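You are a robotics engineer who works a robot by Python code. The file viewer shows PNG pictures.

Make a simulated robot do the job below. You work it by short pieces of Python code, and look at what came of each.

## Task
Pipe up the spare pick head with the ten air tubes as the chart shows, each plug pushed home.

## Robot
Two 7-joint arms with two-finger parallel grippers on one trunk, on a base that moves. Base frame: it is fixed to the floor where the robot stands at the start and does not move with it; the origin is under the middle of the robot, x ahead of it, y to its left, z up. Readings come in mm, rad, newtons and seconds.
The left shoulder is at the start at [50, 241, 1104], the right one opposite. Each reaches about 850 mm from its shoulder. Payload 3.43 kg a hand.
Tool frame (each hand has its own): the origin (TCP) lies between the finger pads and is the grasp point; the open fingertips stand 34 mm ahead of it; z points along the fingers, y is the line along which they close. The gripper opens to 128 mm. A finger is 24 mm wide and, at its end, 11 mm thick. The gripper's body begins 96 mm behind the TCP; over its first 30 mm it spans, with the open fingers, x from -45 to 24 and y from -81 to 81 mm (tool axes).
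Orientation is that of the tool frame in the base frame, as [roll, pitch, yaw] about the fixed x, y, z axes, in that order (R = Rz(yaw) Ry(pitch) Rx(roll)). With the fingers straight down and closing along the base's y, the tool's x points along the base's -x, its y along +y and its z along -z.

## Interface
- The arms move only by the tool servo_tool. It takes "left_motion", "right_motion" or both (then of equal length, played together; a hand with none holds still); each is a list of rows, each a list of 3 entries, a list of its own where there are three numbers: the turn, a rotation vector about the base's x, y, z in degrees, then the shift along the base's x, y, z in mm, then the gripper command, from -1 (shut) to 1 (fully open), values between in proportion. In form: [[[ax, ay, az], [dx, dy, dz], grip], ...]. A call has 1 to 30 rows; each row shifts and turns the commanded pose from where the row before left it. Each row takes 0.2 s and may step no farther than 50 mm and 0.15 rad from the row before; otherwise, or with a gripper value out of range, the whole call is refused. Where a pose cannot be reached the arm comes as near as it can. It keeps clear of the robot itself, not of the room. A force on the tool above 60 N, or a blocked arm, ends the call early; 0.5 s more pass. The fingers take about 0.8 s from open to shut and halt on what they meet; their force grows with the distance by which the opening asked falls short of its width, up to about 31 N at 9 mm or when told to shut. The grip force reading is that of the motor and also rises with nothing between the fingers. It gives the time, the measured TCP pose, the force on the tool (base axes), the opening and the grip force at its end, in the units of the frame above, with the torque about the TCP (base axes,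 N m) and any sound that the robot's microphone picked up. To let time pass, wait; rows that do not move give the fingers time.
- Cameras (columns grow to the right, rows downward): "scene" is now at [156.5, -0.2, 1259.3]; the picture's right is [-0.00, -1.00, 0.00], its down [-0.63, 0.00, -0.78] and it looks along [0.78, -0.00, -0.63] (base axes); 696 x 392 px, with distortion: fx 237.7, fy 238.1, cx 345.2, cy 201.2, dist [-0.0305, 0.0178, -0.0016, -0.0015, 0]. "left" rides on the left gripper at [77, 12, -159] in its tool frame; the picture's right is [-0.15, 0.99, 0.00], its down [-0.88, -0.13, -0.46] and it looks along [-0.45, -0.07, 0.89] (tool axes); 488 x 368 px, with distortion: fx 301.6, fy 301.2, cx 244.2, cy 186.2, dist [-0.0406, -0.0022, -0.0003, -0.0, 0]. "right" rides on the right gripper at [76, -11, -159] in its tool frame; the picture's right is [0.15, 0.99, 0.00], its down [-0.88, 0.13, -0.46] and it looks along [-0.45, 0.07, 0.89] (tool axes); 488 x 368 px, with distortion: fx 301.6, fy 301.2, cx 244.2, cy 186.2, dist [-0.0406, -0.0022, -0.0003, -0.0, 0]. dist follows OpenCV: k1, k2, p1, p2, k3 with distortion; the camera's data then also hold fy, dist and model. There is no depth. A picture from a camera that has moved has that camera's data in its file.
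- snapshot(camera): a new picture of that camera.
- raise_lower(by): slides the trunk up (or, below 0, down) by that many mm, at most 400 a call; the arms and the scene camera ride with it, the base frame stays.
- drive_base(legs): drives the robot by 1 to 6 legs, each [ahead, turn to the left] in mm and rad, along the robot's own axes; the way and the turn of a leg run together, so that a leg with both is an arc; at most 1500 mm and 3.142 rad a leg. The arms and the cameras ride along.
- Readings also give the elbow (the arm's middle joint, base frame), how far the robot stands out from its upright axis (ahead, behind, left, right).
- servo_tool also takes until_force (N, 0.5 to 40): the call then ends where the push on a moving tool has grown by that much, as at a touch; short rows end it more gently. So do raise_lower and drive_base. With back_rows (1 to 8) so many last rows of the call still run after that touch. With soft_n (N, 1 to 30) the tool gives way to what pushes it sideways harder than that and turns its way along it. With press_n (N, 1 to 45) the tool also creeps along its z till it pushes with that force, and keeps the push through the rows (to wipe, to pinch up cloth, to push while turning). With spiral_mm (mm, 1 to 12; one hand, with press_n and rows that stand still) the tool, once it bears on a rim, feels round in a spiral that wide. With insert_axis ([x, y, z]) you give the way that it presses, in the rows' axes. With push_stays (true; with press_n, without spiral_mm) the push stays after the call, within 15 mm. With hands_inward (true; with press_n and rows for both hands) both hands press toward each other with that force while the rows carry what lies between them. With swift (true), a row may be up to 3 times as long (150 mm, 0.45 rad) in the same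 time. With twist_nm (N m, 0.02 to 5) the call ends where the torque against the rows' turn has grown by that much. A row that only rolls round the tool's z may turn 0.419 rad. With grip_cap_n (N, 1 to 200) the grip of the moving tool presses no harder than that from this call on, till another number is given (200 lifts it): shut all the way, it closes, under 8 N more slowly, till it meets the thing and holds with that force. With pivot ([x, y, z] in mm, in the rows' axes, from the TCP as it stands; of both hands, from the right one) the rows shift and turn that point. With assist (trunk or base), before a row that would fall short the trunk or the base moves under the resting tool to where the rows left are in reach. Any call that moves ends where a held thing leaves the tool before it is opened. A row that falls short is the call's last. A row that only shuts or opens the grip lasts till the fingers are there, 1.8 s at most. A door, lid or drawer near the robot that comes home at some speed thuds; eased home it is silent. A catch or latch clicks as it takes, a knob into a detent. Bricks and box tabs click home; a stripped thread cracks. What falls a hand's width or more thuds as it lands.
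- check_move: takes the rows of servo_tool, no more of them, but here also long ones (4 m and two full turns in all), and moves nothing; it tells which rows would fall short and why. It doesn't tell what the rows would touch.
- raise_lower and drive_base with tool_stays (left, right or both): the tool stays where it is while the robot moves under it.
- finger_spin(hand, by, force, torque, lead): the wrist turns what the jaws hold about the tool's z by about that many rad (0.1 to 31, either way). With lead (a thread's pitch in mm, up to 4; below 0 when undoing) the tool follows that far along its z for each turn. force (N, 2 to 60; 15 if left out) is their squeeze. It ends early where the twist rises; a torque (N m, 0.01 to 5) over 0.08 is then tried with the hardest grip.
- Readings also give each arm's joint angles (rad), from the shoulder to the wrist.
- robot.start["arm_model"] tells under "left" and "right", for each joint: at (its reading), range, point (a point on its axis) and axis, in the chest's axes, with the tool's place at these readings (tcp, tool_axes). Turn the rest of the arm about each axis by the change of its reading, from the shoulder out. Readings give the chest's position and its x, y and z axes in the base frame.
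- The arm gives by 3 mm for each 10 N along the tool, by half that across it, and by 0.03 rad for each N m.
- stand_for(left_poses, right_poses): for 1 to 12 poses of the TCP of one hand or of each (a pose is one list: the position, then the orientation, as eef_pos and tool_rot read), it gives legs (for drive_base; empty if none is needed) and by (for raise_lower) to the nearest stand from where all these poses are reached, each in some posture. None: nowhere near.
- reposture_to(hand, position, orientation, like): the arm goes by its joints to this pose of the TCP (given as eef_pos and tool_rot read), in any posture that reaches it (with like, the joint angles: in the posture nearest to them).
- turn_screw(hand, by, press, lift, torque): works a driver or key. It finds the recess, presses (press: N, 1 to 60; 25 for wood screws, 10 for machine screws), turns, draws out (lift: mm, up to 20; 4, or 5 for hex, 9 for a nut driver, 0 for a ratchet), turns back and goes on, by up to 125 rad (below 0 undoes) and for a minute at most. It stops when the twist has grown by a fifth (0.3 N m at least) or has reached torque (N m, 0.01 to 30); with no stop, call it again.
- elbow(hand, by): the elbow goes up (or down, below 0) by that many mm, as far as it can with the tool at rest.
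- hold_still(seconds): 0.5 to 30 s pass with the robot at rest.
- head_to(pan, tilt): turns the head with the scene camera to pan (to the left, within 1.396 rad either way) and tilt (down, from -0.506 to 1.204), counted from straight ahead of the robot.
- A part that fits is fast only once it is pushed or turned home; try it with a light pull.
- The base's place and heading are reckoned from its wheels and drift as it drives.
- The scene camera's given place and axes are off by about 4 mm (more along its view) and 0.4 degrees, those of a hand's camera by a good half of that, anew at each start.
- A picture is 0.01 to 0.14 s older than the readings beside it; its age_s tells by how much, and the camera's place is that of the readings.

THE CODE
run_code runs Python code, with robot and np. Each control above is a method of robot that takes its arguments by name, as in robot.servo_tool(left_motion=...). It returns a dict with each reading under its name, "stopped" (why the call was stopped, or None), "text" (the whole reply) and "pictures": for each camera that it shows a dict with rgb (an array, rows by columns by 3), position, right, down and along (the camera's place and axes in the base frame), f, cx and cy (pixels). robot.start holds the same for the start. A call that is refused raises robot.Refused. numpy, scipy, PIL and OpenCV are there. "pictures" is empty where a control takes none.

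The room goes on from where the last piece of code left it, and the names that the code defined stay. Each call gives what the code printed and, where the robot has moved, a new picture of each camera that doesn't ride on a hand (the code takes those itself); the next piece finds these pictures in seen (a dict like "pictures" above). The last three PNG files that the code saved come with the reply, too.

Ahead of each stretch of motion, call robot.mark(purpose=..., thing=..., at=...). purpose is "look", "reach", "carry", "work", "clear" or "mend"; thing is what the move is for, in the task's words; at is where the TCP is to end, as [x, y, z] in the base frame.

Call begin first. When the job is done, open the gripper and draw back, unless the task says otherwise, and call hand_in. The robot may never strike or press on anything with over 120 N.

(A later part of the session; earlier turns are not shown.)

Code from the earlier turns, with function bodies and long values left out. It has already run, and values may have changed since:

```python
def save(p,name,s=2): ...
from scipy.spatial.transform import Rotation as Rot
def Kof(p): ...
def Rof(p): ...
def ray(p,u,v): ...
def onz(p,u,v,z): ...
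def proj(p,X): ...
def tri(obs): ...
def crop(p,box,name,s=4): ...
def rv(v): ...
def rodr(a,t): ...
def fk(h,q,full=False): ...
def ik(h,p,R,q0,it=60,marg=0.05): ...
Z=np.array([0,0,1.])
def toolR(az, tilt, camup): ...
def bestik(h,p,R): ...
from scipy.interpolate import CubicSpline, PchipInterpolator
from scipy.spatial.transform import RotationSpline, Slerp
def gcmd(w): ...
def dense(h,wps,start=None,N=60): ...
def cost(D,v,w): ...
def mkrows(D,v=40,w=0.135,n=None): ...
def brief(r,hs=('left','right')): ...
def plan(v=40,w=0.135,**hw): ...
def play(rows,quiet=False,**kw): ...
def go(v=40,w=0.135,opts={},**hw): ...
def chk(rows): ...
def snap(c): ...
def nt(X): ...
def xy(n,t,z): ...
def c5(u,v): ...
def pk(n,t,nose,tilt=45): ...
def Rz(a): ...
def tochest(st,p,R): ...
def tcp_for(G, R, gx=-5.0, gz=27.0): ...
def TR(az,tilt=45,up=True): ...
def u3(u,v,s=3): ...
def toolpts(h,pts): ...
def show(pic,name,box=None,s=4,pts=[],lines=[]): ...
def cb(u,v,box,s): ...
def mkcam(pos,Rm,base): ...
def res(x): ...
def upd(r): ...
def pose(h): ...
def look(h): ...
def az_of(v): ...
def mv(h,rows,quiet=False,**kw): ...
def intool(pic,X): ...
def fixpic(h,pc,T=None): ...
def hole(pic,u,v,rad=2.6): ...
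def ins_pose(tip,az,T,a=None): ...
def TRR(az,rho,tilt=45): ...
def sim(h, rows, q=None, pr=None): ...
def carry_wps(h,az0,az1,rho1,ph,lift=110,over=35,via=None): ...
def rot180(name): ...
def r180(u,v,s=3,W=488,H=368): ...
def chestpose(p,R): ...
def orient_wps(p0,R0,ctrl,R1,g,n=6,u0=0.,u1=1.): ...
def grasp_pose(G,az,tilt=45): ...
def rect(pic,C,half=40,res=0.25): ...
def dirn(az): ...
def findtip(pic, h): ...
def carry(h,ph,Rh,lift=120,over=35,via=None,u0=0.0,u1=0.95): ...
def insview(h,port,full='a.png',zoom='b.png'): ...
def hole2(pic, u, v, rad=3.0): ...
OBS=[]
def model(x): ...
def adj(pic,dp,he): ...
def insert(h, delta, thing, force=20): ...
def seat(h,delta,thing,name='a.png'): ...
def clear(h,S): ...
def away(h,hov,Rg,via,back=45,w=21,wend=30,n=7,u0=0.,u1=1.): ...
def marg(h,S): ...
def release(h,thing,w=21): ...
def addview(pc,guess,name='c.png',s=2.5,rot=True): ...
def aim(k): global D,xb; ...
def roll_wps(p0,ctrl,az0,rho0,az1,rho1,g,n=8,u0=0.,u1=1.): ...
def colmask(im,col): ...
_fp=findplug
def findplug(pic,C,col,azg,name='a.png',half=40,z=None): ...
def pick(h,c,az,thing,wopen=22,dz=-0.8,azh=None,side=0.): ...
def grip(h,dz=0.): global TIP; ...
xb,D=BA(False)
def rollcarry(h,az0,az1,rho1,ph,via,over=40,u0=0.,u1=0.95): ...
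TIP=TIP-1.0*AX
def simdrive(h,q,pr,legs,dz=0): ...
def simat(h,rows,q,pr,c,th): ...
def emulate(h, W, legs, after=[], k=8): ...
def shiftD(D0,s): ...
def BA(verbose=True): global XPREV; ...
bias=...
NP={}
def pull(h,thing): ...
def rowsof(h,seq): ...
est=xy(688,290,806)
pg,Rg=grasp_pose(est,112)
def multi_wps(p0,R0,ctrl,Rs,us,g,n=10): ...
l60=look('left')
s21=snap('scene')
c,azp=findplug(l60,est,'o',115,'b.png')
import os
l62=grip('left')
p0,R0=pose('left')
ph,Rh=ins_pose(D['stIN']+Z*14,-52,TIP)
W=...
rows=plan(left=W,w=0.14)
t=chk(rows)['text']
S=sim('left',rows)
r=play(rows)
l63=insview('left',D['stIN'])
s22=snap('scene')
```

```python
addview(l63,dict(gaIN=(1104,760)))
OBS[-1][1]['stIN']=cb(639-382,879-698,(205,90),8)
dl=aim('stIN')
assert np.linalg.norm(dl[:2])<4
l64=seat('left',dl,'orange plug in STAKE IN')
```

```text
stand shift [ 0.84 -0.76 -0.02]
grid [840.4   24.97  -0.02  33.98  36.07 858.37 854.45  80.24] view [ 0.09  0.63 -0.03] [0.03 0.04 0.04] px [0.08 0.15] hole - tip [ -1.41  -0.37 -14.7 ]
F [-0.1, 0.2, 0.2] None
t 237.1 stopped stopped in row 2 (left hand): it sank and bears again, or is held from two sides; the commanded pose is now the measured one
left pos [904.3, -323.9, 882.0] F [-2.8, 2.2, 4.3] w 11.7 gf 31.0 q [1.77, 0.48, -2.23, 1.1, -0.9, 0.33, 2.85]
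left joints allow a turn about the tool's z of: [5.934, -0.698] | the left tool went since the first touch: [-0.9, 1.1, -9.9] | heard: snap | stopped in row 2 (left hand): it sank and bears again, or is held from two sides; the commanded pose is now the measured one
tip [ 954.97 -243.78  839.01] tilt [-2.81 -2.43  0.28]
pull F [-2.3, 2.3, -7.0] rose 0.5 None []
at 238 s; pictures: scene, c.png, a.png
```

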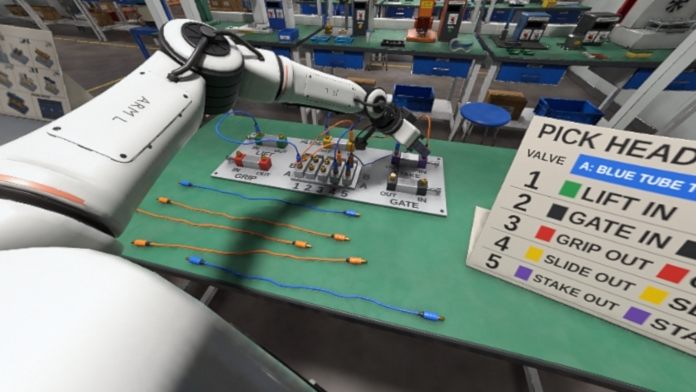

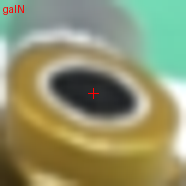

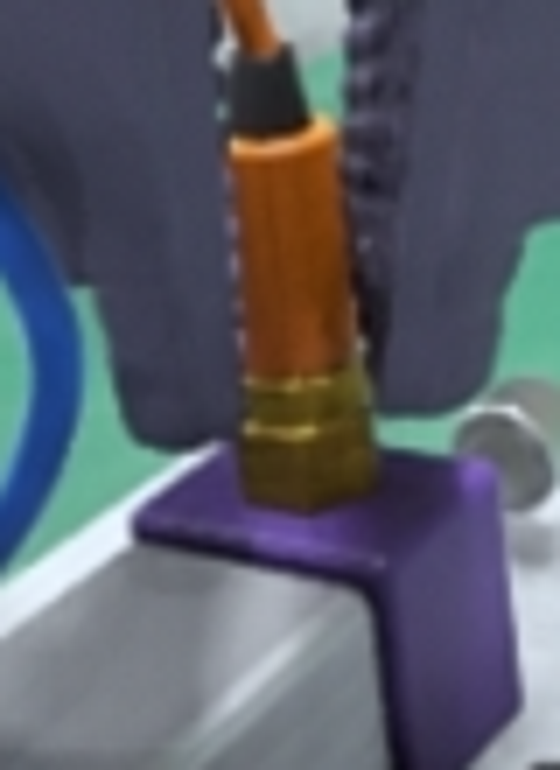

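```python
NP['N3r']=NP['N3r']+xy(-6,-6,0);NP['N4r']=NP['N4r']+xy(-6,-5,0);NP['N5r']=NP['N5r']+xy(-6,-6,0);NP['N1r']=NP['N1r']+xy(-5,-5,0)
p0,R0=pose('left');pb=p0-R0[:,2]*30+Z*6
pg,Rg=grasp_pose(NP['N3r']-4*dirn(-90),-90);hov=pg+Z*80
W=[(pb,R0,gcmd(20))]+roll_wps(pb,[xy(860,-215,965),xy(740,-190,985),xy(665,-100,960),hov],-52,-180,-90,0,gcmd(48),9,u0=0.22)
rows=plan(left=W+[(pg,Rg)],w=0.145);S=sim('left',rows);print(S[-1],marg('left',S),clear('left',S))
t=chk(rowsof('left',W+[(pg,Rg)]))['text'];assert 'every row' in t
release('left','orange plug in STAKE IN',20)
robot.mark(purpose='reach',thing='orange tube (valve 3 B), first plug',at=[float(x) for x in pg])
r=go(left=W,w=0.14)
l65=look('left');print(l65['dis'],nt(l65['tool'][0]),nt(r['left_elbow']))
show(l65,'a.png',None,2)
s23=snap('scene');show(s23,'c.png',(120,60,460,290),4)
c,azp=findplug(l65,NP['N3r'],'o',-90,'b.png')
```

```text
[   1.88    1.41   -2.27    2.05   -0.99    0.64   -1.07    0.    470.6   340.37 1111.58] 0.0 205
11 rows: every row is in reach
t 248.4 stopped None
left pos [635.1, -118.7, 916.0] F [0.4, 0.1, 0.2] w 47.8 gf 0.1 q [1.85, 1.48, -1.93, 2.11, -1.04, 0.9, -0.84]
left joints allow a turn about the tool's z of: [2.094, -3.84]
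[-0.19 -0.45  0.93] [644.32 -47.21 916.46] [ 452.75  349.69 1111.2 ]
plug [645.92 -67.   806.  ] az -91.4 (collar -91.3) size 27.5 x 13.6
at 248 s; pictures: scene, a.png, c.png, b.png
```

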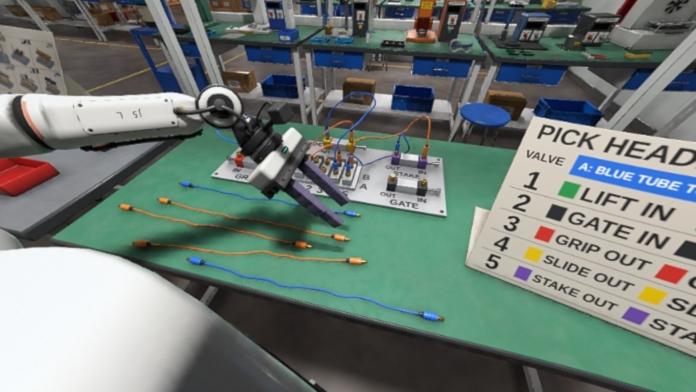

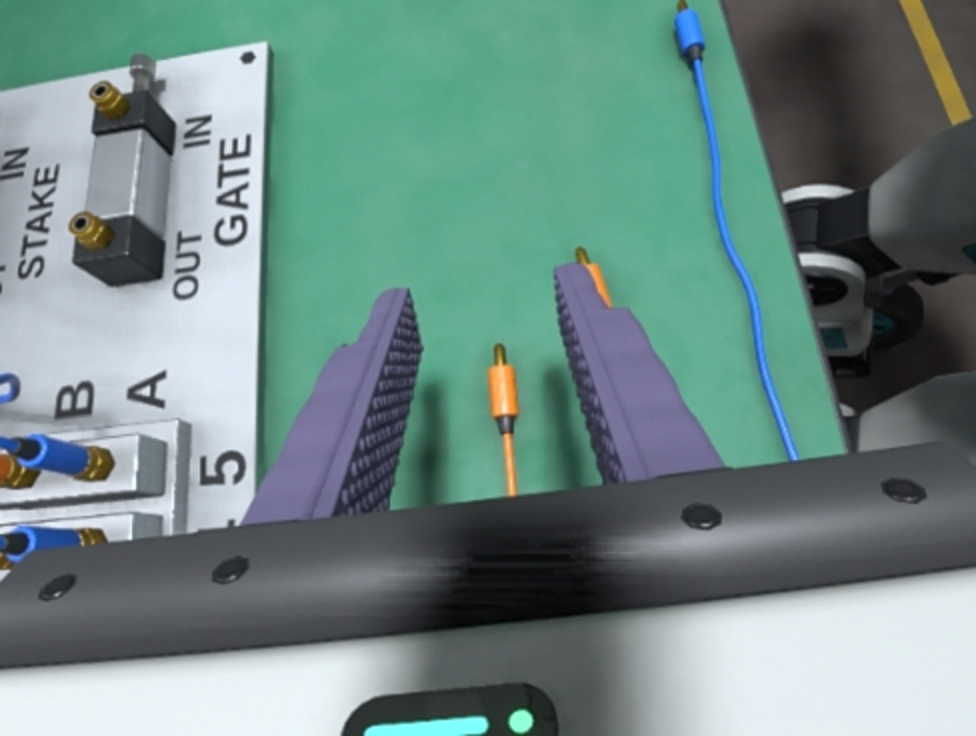

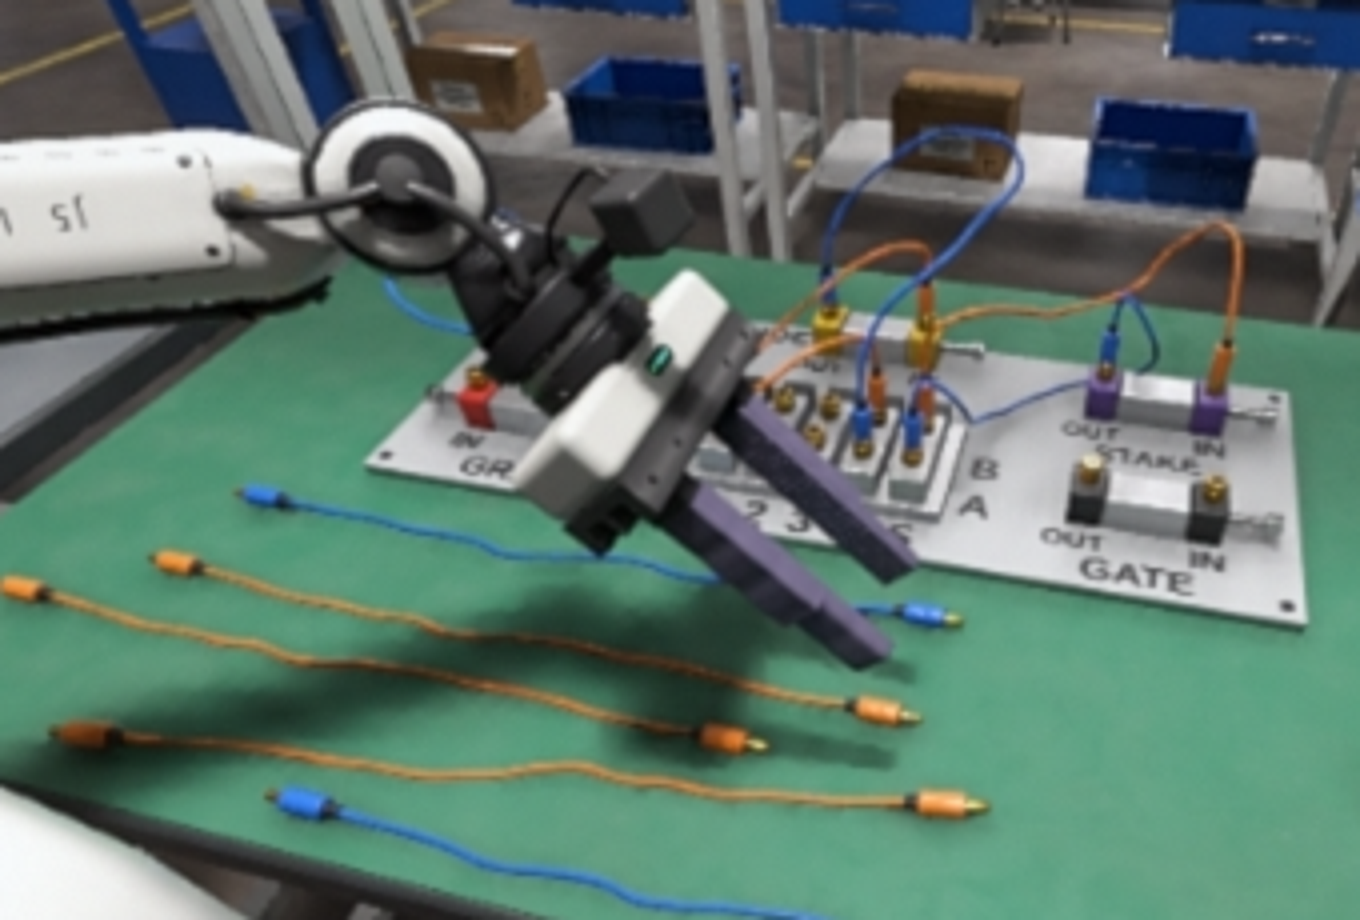

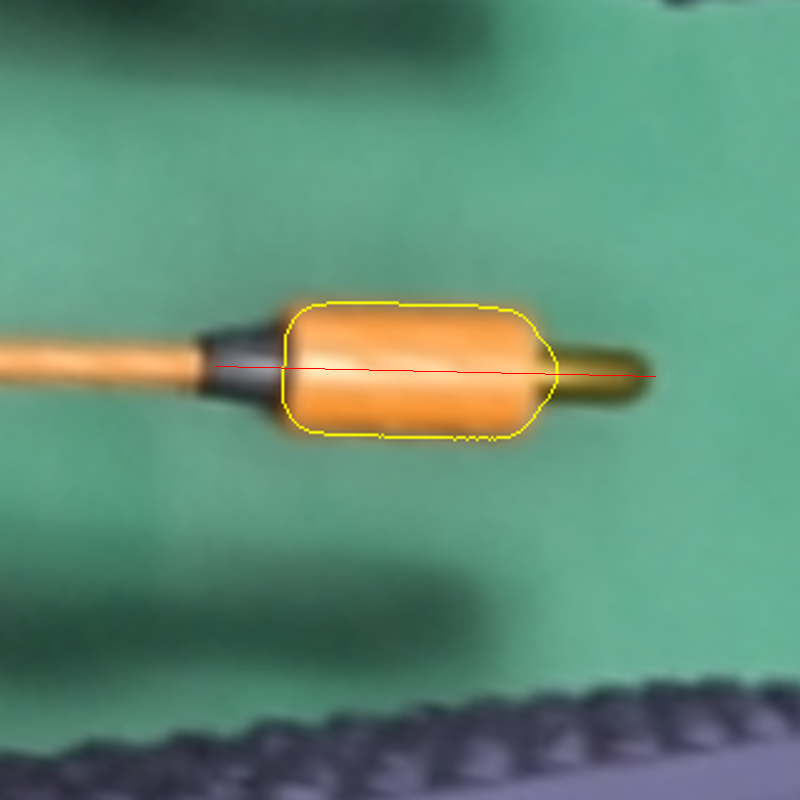

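```python
import inspect
print(c,azp,nt(c),pose('left'))
l=look('left'); show(l,'a.png',None,2)
s=snap('scene'); show(s,'c.png',(120,60,460,290),4)
```

```text
[ 634.49 -137.97  806.  ] -91.37848631044373 [645.94 -66.2  806.  ] (array([ 635.01, -118.92,  916.46]), array([[-0.08, -0.99, -0.08],
       [-0.71,  0.11, -0.69],
       [ 0.7 ,  0.  , -0.72]]))
at 248 s; pictures: a.png, c.png
```

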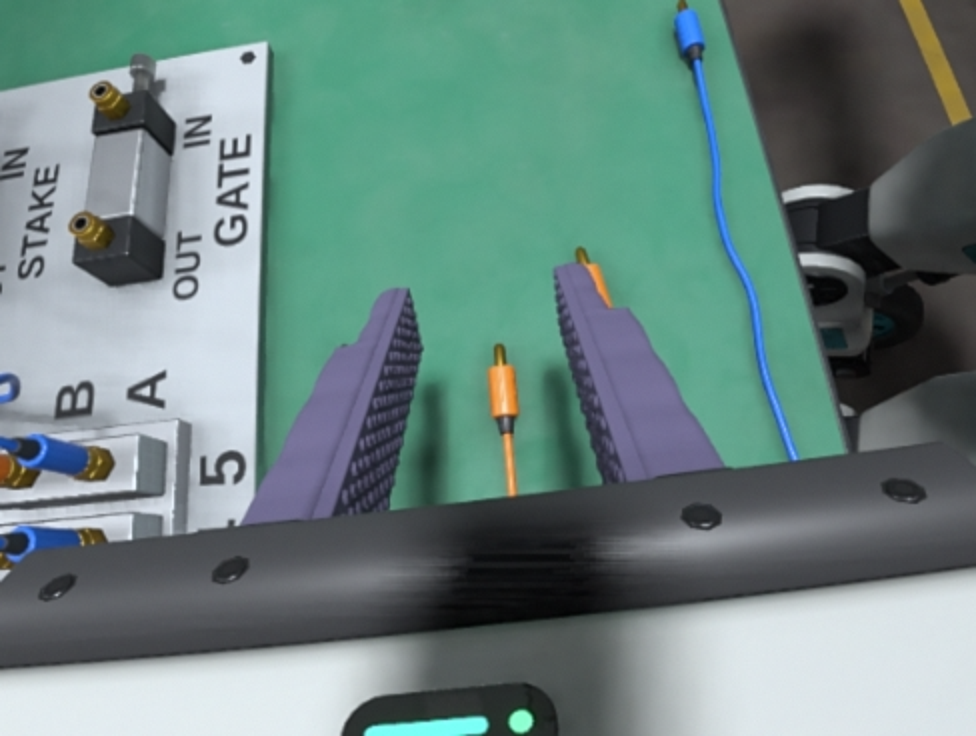

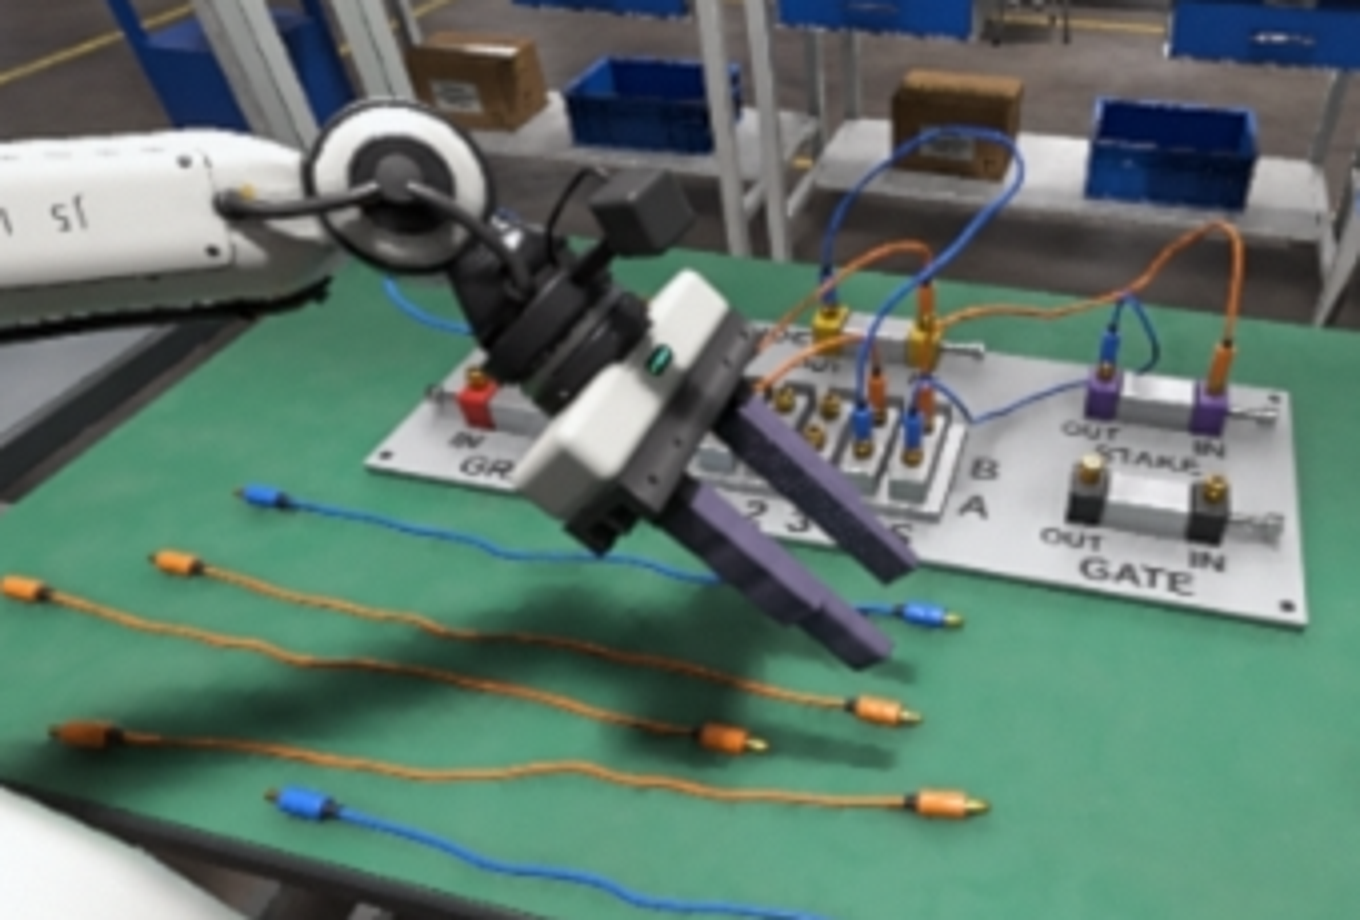

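```python
pc=pick('left',c,azp,'orange tube (valve 3 B), first plug'); show(pc,'a.png',None,2)
pc=grip('left'); show(pc,'b.png',None,2); print(TIP)
```

```text
t 250.1 stopped None
left pos [636.1, -116.6, 832.1] F [-0.1, 0.1, 0.1] w 21.5 gf 0.0 q [1.73, 1.42, -2.11, 2.02, -0.99, 0.68, -1.09]
left joints allow a turn about the tool's z of: [1.92, -4.189]
tcp [645.04 -45.32 832.35] aim [646.41 -46.64 832.  ]
t 250.9 stopped None
left pos [636.1, -116.5, 832.0] F [0.0, 0.4, -0.1] w 11.4 gf 30.2 q [1.73, 1.42, -2.11, 2.02, -0.99, 0.68, -1.09]
left joints allow a turn about the tool's z of: [1.92, -4.189]
tcp [645.05 -45.21 832.3 ]
tip in tool [12.41 -0.06 50.31] along 28.8
[12.98  0.15 50.88]
at 251 s; pictures: scene, a.png, b.png
```

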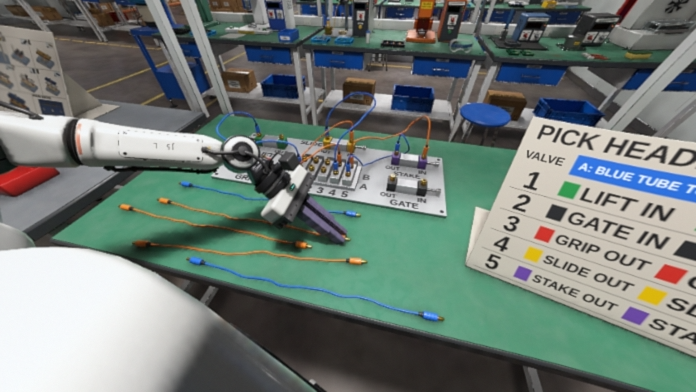

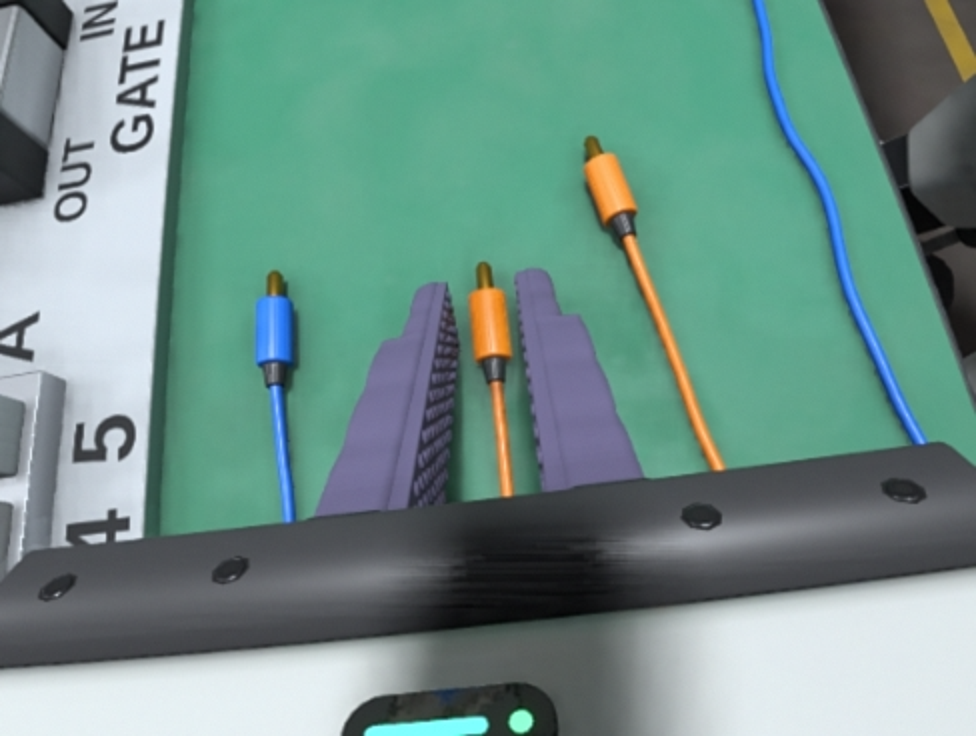

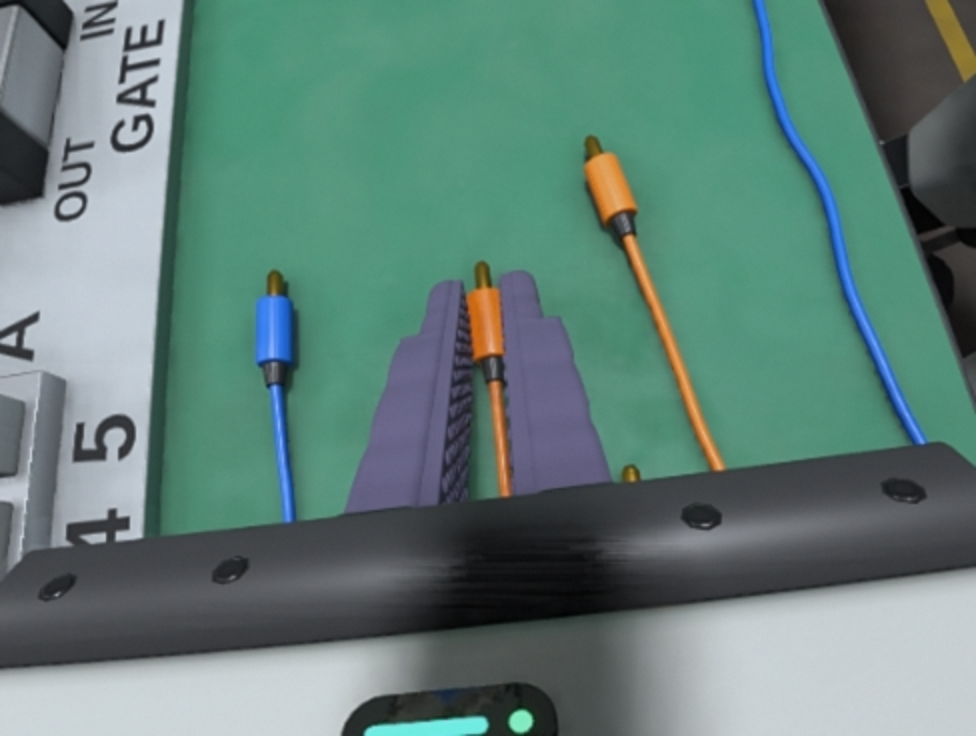

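```python
print(D.keys()); print({k:nt(v).round(1).tolist() for k,v in D.items()})
k='B3'
ph,Rh=ins_pose(D[k]+Z*14,0,TIP); print(nt(ph))
p0,R0=pose('left')
pbk=ph+dirn(0)*16
W=rollcarry('left',azp,0,180,pbk+Z*6,[xy(690,-35,930),xy(770,15,1000)],over=55,u1=0.8)+[(ph,Rh,-1)]
for w in W: print(nt(w[0]).round(),nt(w[0]+w[1]@TIP).round())
rows=plan(left=W,w=0.14); S=sim('left',rows); print(len(rows['left']),marg('left',S),clear('left',S)); print(S[::4].round(2))
chk(rowsof('left',W))
show(seen['scene'],'c.png',(250,70,450,210),6)
```

```text
dict_keys(['A1', 'B1', 'A2', 'B2', 'A3', 'B3', 'A4', 'B4', 'A5', 'B5', 'grIN', 'grOUT', 'liIN', 'liOUT', 'slIN', 'slOUT', 'stIN', 'stOUT', 'gaIN', 'gaOUT'])
{'A1': [824.4, 92.5, 858.4], 'B1': [860.5, 91.9, 858.4], 'A2': [823.8, 58.5, 858.4], 'B2': [859.9, 57.9, 858.4], 'A3': [823.2, 24.5, 858.4], 'B3': [859.3, 23.9, 858.4], 'A4': [822.6, -9.4, 858.4], 'B4': [858.7, -10.1, 858.4], 'A5': [822.0, -43.4, 858.4], 'B5': [858.1, -44.1, 858.4], 'grIN': [843.5, 289.1, 854.4], 'grOUT': [842.0, 208.9, 854.4], 'liIN': [963.1, 287.0, 854.4], 'liOUT': [961.7, 206.8, 854.4], 'slIN': [992.6, -18.6, 854.4], 'slOUT': [994.1, 61.7, 854.4], 'stIN': [953.6, -243.0, 854.4], 'stOUT': [955.0, -162.8, 854.4], 'gaIN': [833.6, -240.9, 854.4], 'gaOUT': [835.1, -160.6, 854.4]}
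[832.48  23.74 917.53]
[645. -45. 862.] [644. -90. 836.]
[661. -42. 890.] [664. -87. 862.]
[678. -38. 916.] [686. -80. 886.]
[697. -32. 939.] [710. -70. 905.]
[717. -18. 963.] [734. -50. 926.]
[737.  -0. 986.] [759. -24. 944.]
[760.  13. 999.] [786.  -1. 955.]
[787.  17. 999.] [813.  15. 954.]
[816.  20. 993.] [843.  20. 948.]
[848.  24. 979.] [875.  24. 933.]
[848.  24. 924.] [875.  24. 878.]
[832.  24. 918.] [859.  24. 872.]
22 0.19 374
[[   1.78    1.44   -2.09    2.05   -1.01    0.73   -1.03    0.    465.93  344.09 1107.89]
 [   1.89    1.53   -2.02    2.21   -1.38    0.72   -1.06    0.    440.55  357.11 1106.82]
 [   1.97    1.53   -1.95    2.3    -1.77    0.82   -1.11    0.    442.34  356.22 1111.5 ]
 [   2.05    1.46   -1.89    2.31   -1.96    1.06   -1.36    0.    458.46  347.54 1125.17]
 [   2.09    1.26   -1.92    2.22   -2.09    1.29   -1.66    0.    501.29  315.37 1155.63]
 [   1.91    1.11   -2.03    1.96   -2.28    1.12   -1.74    0.    538.89  282.02 1147.89]]
12 rows: every row is in reach
at 251 s; pictures: scene, c.png
```

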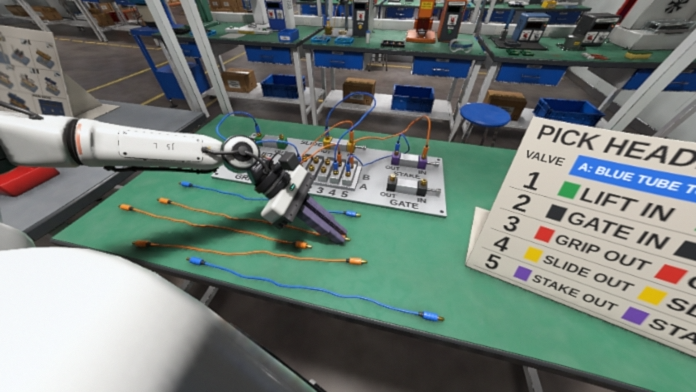

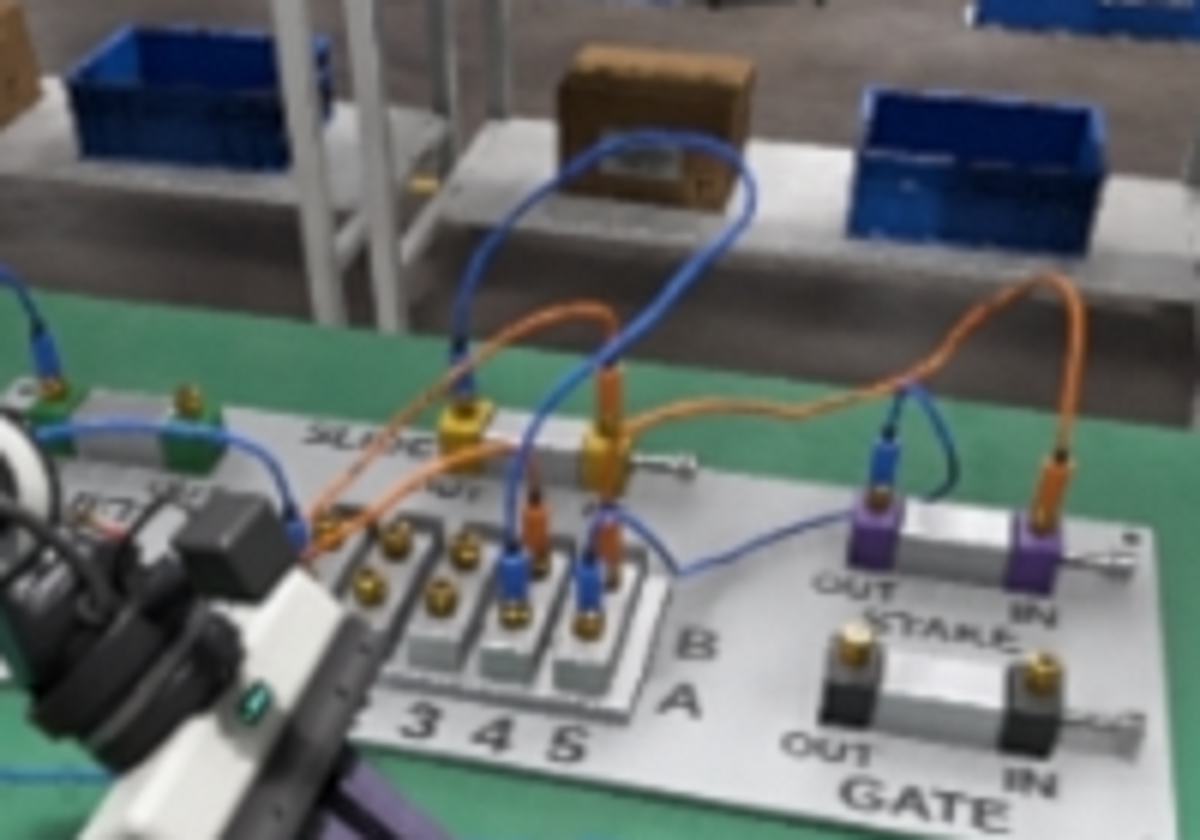

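```python
W=rollcarry('left',azp,0,180,pbk+Z*6,[xy(685,-25,930),xy(765,24,1000)],over=55,u1=0.8)+[(ph,Rh,-1)]
rows=plan(left=W,w=0.14); S=sim('left',rows); print(len(rows['left']),marg('left',S),clear('left',S))
assert 'every row' in chk(rows)['text']
robot.mark(purpose='carry',thing='orange tube, plug to valve 3 port B',at=[float(x) for x in ph])
play(rows)
l=insview('left',D['B3'])
s=snap('scene'); show(s,'c.png',(120,60,460,290),4)
```

```text
22 0.18 374
22 rows: every row is in reach
t 255.8 stopped None
left pos [831.9, -70.0, 920.2] F [0.8, -0.3, 0.3] w 11.1 gf 31.1 q [1.92, 1.13, -2.04, 2.01, -2.29, 1.15, -1.72]
left joints allow a turn about the tool's z of: [1.396, -4.887]
dis [ 1.89  0.06 -0.44] tip [862.28  23.85 874.85] port [859.27  23.89 858.37]
at 256 s; pictures: scene, a.png, b.png, c.png
```

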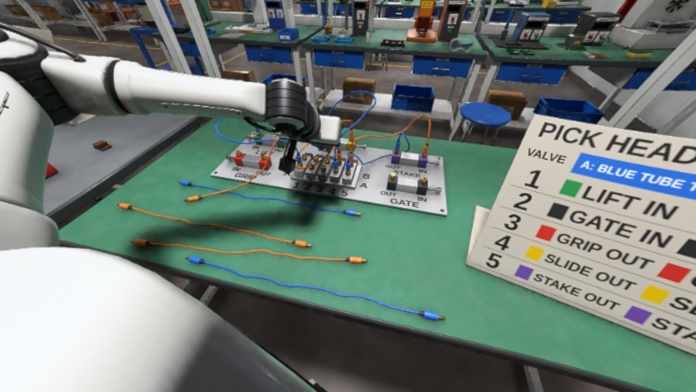

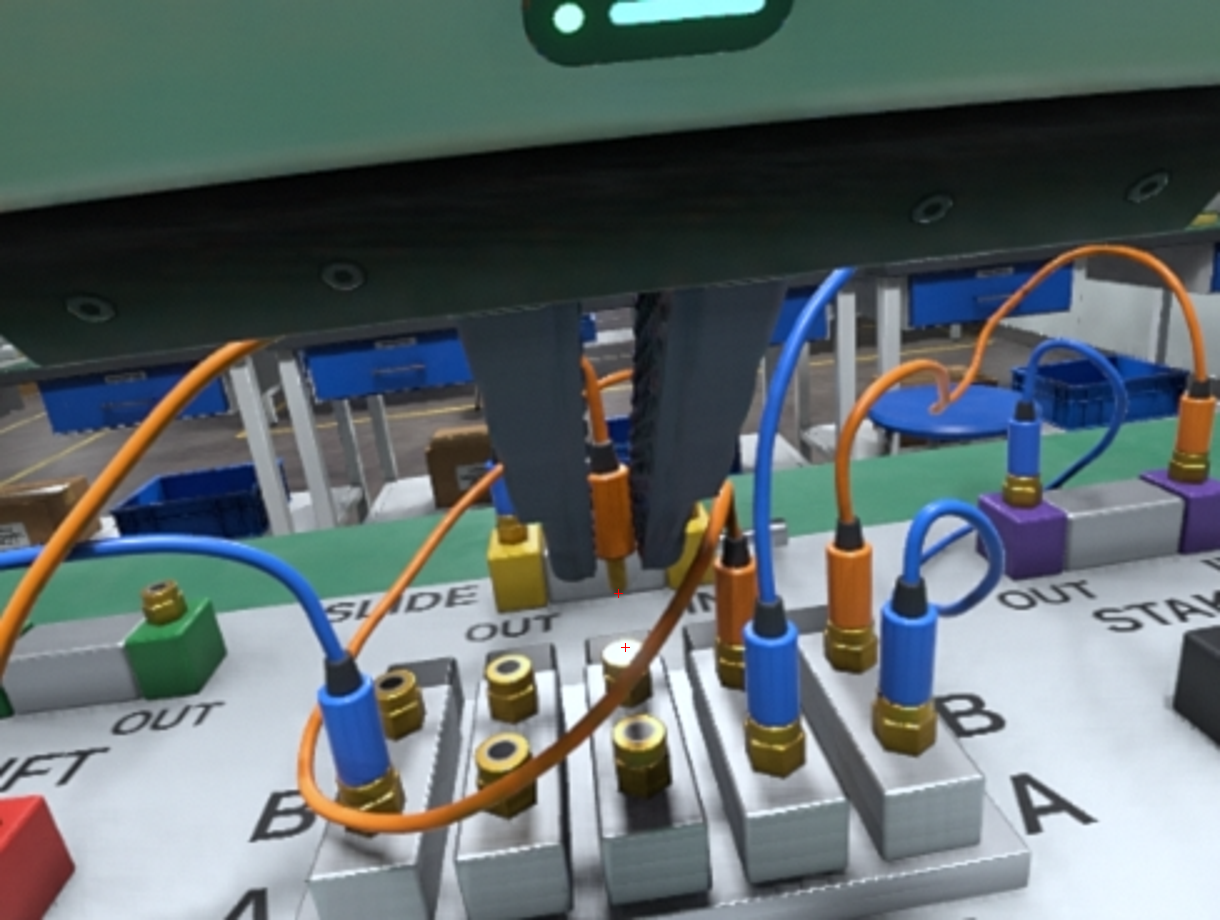

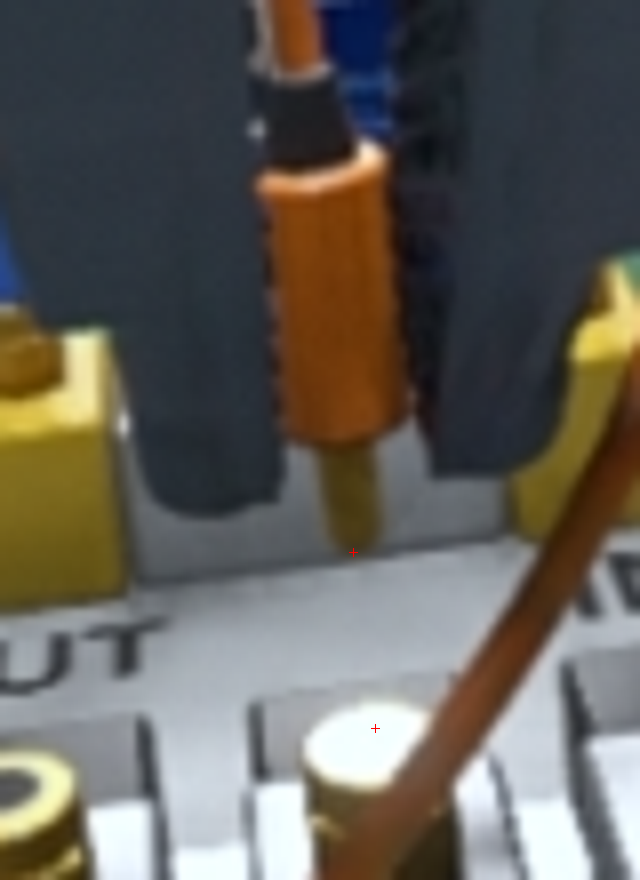

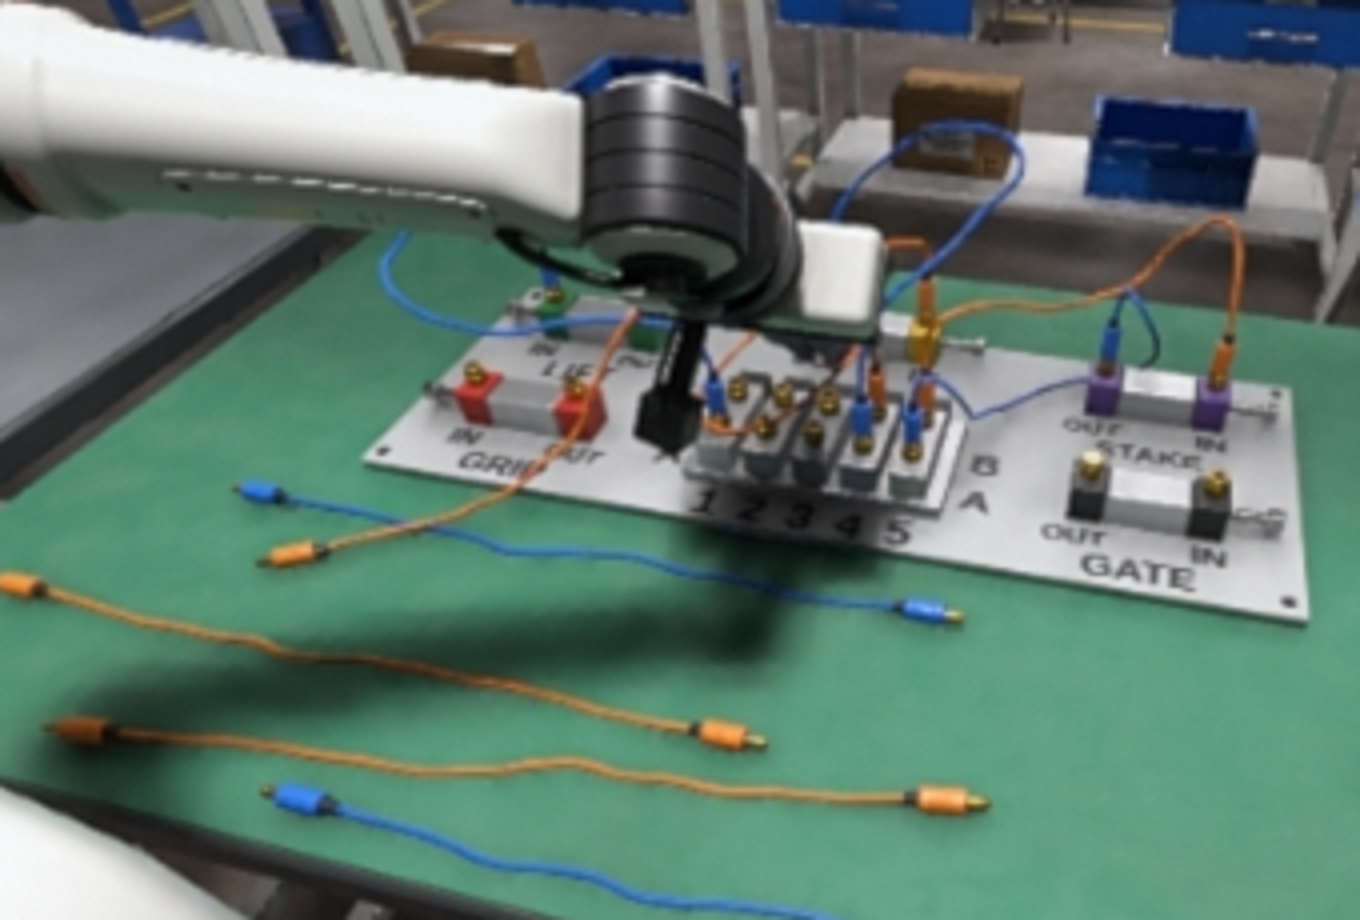

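```python
addview(l,dict(A3=(640,731),B2=(511,667),A2=(503,750),B1=(396,682)))
dl=aim('B3'); print(nt(dl))
OBS[-1][1]['B3']=np.array(cb(639-370,879-740,(205,90),8)); dl2=aim('B3'); print(nt(dl2))
```

```text
stand shift [ 1.03 -0.6  -0.04]
grid [840.39  24.98  -0.02  33.97  36.07 858.36 854.43  80.26] view [-0.26 -0.19  0.43] [0.   0.02 0.02] px [0.5  0.14 0.35 0.06] hole - tip [ -2.56   0.41 -16.91]
[ -2.56   0.41 -16.91]
stand shift [ 1.01 -0.61 -0.04]
grid [840.39  24.99  -0.02  33.97  36.07 858.37 854.44  80.26] view [-0.23 -0.19  0.37] [0.02 0.03 0.02] px [0.53 0.13 0.34 0.08 0.1 ] hole - tip [ -2.58   0.35 -16.79]
[ -2.58   0.35 -16.79]
at 256 s; pictures: c.png
```

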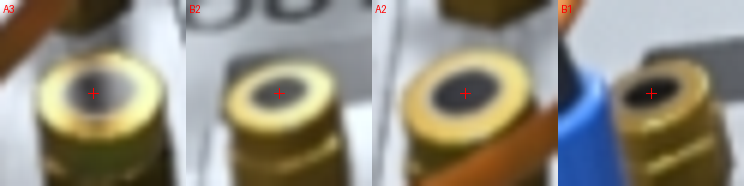

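```python
pc=seat('left',dl2,'orange tube, plug in valve 3 port B')
show(pc,'b.png',None,2.5);rot180('b.png')
```

```text
F [0.6, -0.3, 1.4] None
t 260.4 stopped stopped in row 2 (left hand): it sank and bears again, or is held from two sides; the commanded pose is now the measured one
left pos [827.2, -69.5, 886.4] F [-1.6, 0.9, 3.4] w 11.1 gf 30.5 q [1.8, 1.12, -2.07, 2.06, -2.54, 1.15, -1.54]
left joints allow a turn about the tool's z of: [1.571, -4.887] | the left tool went since the first touch: [-2.2, -0.3, -10.5] | heard: snap | stopped in row 2 (left hand): it sank and bears again, or is held from two sides; the commanded pose is now the measured one
tip [861.59  24.39 843.5 ] tilt [-0.05 -5.    0.8 ]
pull F [-1.9, -1.3, -3.3] rose 0.7 stopped in row 4 (left hand): the force on the tool changed by as much as was asked; the commanded pose now lies on the row's line, as far along as the tool got []
at 262 s; pictures: scene, a.png, b.png
```

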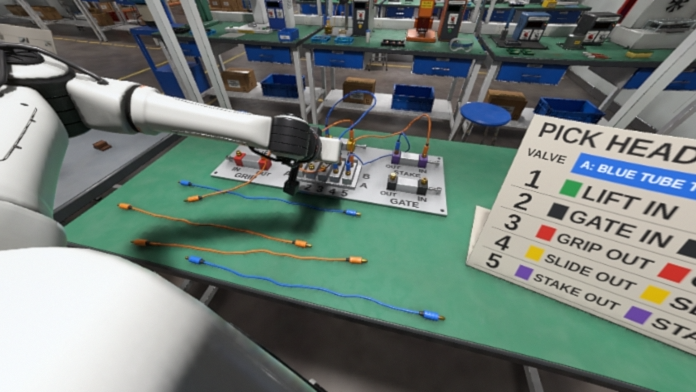

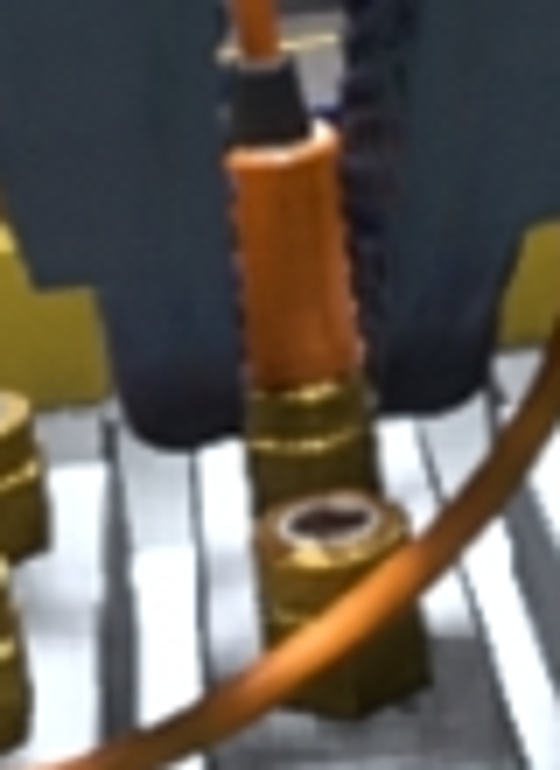

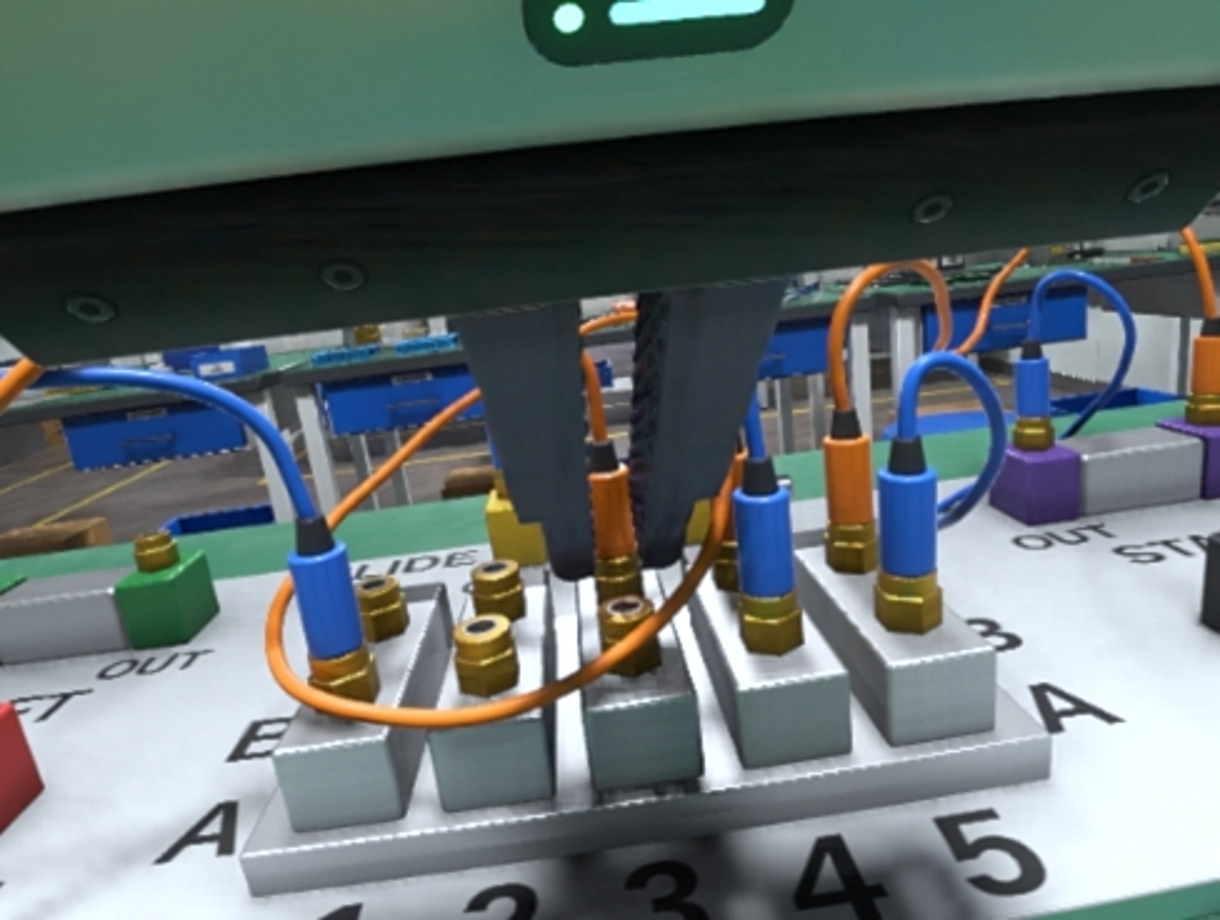

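```python
s=snap('scene'); box=(110,160,260,260); show(s,'c.png',box,8)
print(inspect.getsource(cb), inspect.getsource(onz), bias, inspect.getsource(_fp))
```

```text
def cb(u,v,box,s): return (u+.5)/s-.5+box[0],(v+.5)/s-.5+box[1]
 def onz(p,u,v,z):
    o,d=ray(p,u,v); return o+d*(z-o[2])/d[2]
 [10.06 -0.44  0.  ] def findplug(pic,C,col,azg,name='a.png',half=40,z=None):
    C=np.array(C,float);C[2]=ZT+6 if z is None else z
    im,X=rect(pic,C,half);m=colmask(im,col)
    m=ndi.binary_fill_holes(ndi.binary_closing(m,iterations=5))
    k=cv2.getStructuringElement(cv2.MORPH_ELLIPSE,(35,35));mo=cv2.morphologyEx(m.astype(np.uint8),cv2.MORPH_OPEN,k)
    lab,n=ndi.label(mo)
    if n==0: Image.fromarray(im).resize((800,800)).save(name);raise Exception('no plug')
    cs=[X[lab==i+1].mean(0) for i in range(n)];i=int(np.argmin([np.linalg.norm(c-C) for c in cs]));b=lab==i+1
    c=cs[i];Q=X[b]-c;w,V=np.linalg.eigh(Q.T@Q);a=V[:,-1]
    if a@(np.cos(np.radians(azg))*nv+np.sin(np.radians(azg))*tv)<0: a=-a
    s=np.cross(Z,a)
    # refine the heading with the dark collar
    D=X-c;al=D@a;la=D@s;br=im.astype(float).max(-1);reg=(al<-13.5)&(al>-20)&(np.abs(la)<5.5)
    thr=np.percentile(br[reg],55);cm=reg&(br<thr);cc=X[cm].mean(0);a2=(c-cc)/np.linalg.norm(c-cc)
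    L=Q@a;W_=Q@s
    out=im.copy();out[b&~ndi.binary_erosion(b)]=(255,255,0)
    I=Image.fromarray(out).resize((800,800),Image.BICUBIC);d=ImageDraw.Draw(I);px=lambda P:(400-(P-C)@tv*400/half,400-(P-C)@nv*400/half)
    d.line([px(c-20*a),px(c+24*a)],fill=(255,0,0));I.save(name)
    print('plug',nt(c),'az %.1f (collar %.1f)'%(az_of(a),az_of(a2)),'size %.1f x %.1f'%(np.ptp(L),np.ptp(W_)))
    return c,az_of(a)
at 262 s; pictures: c.png
```

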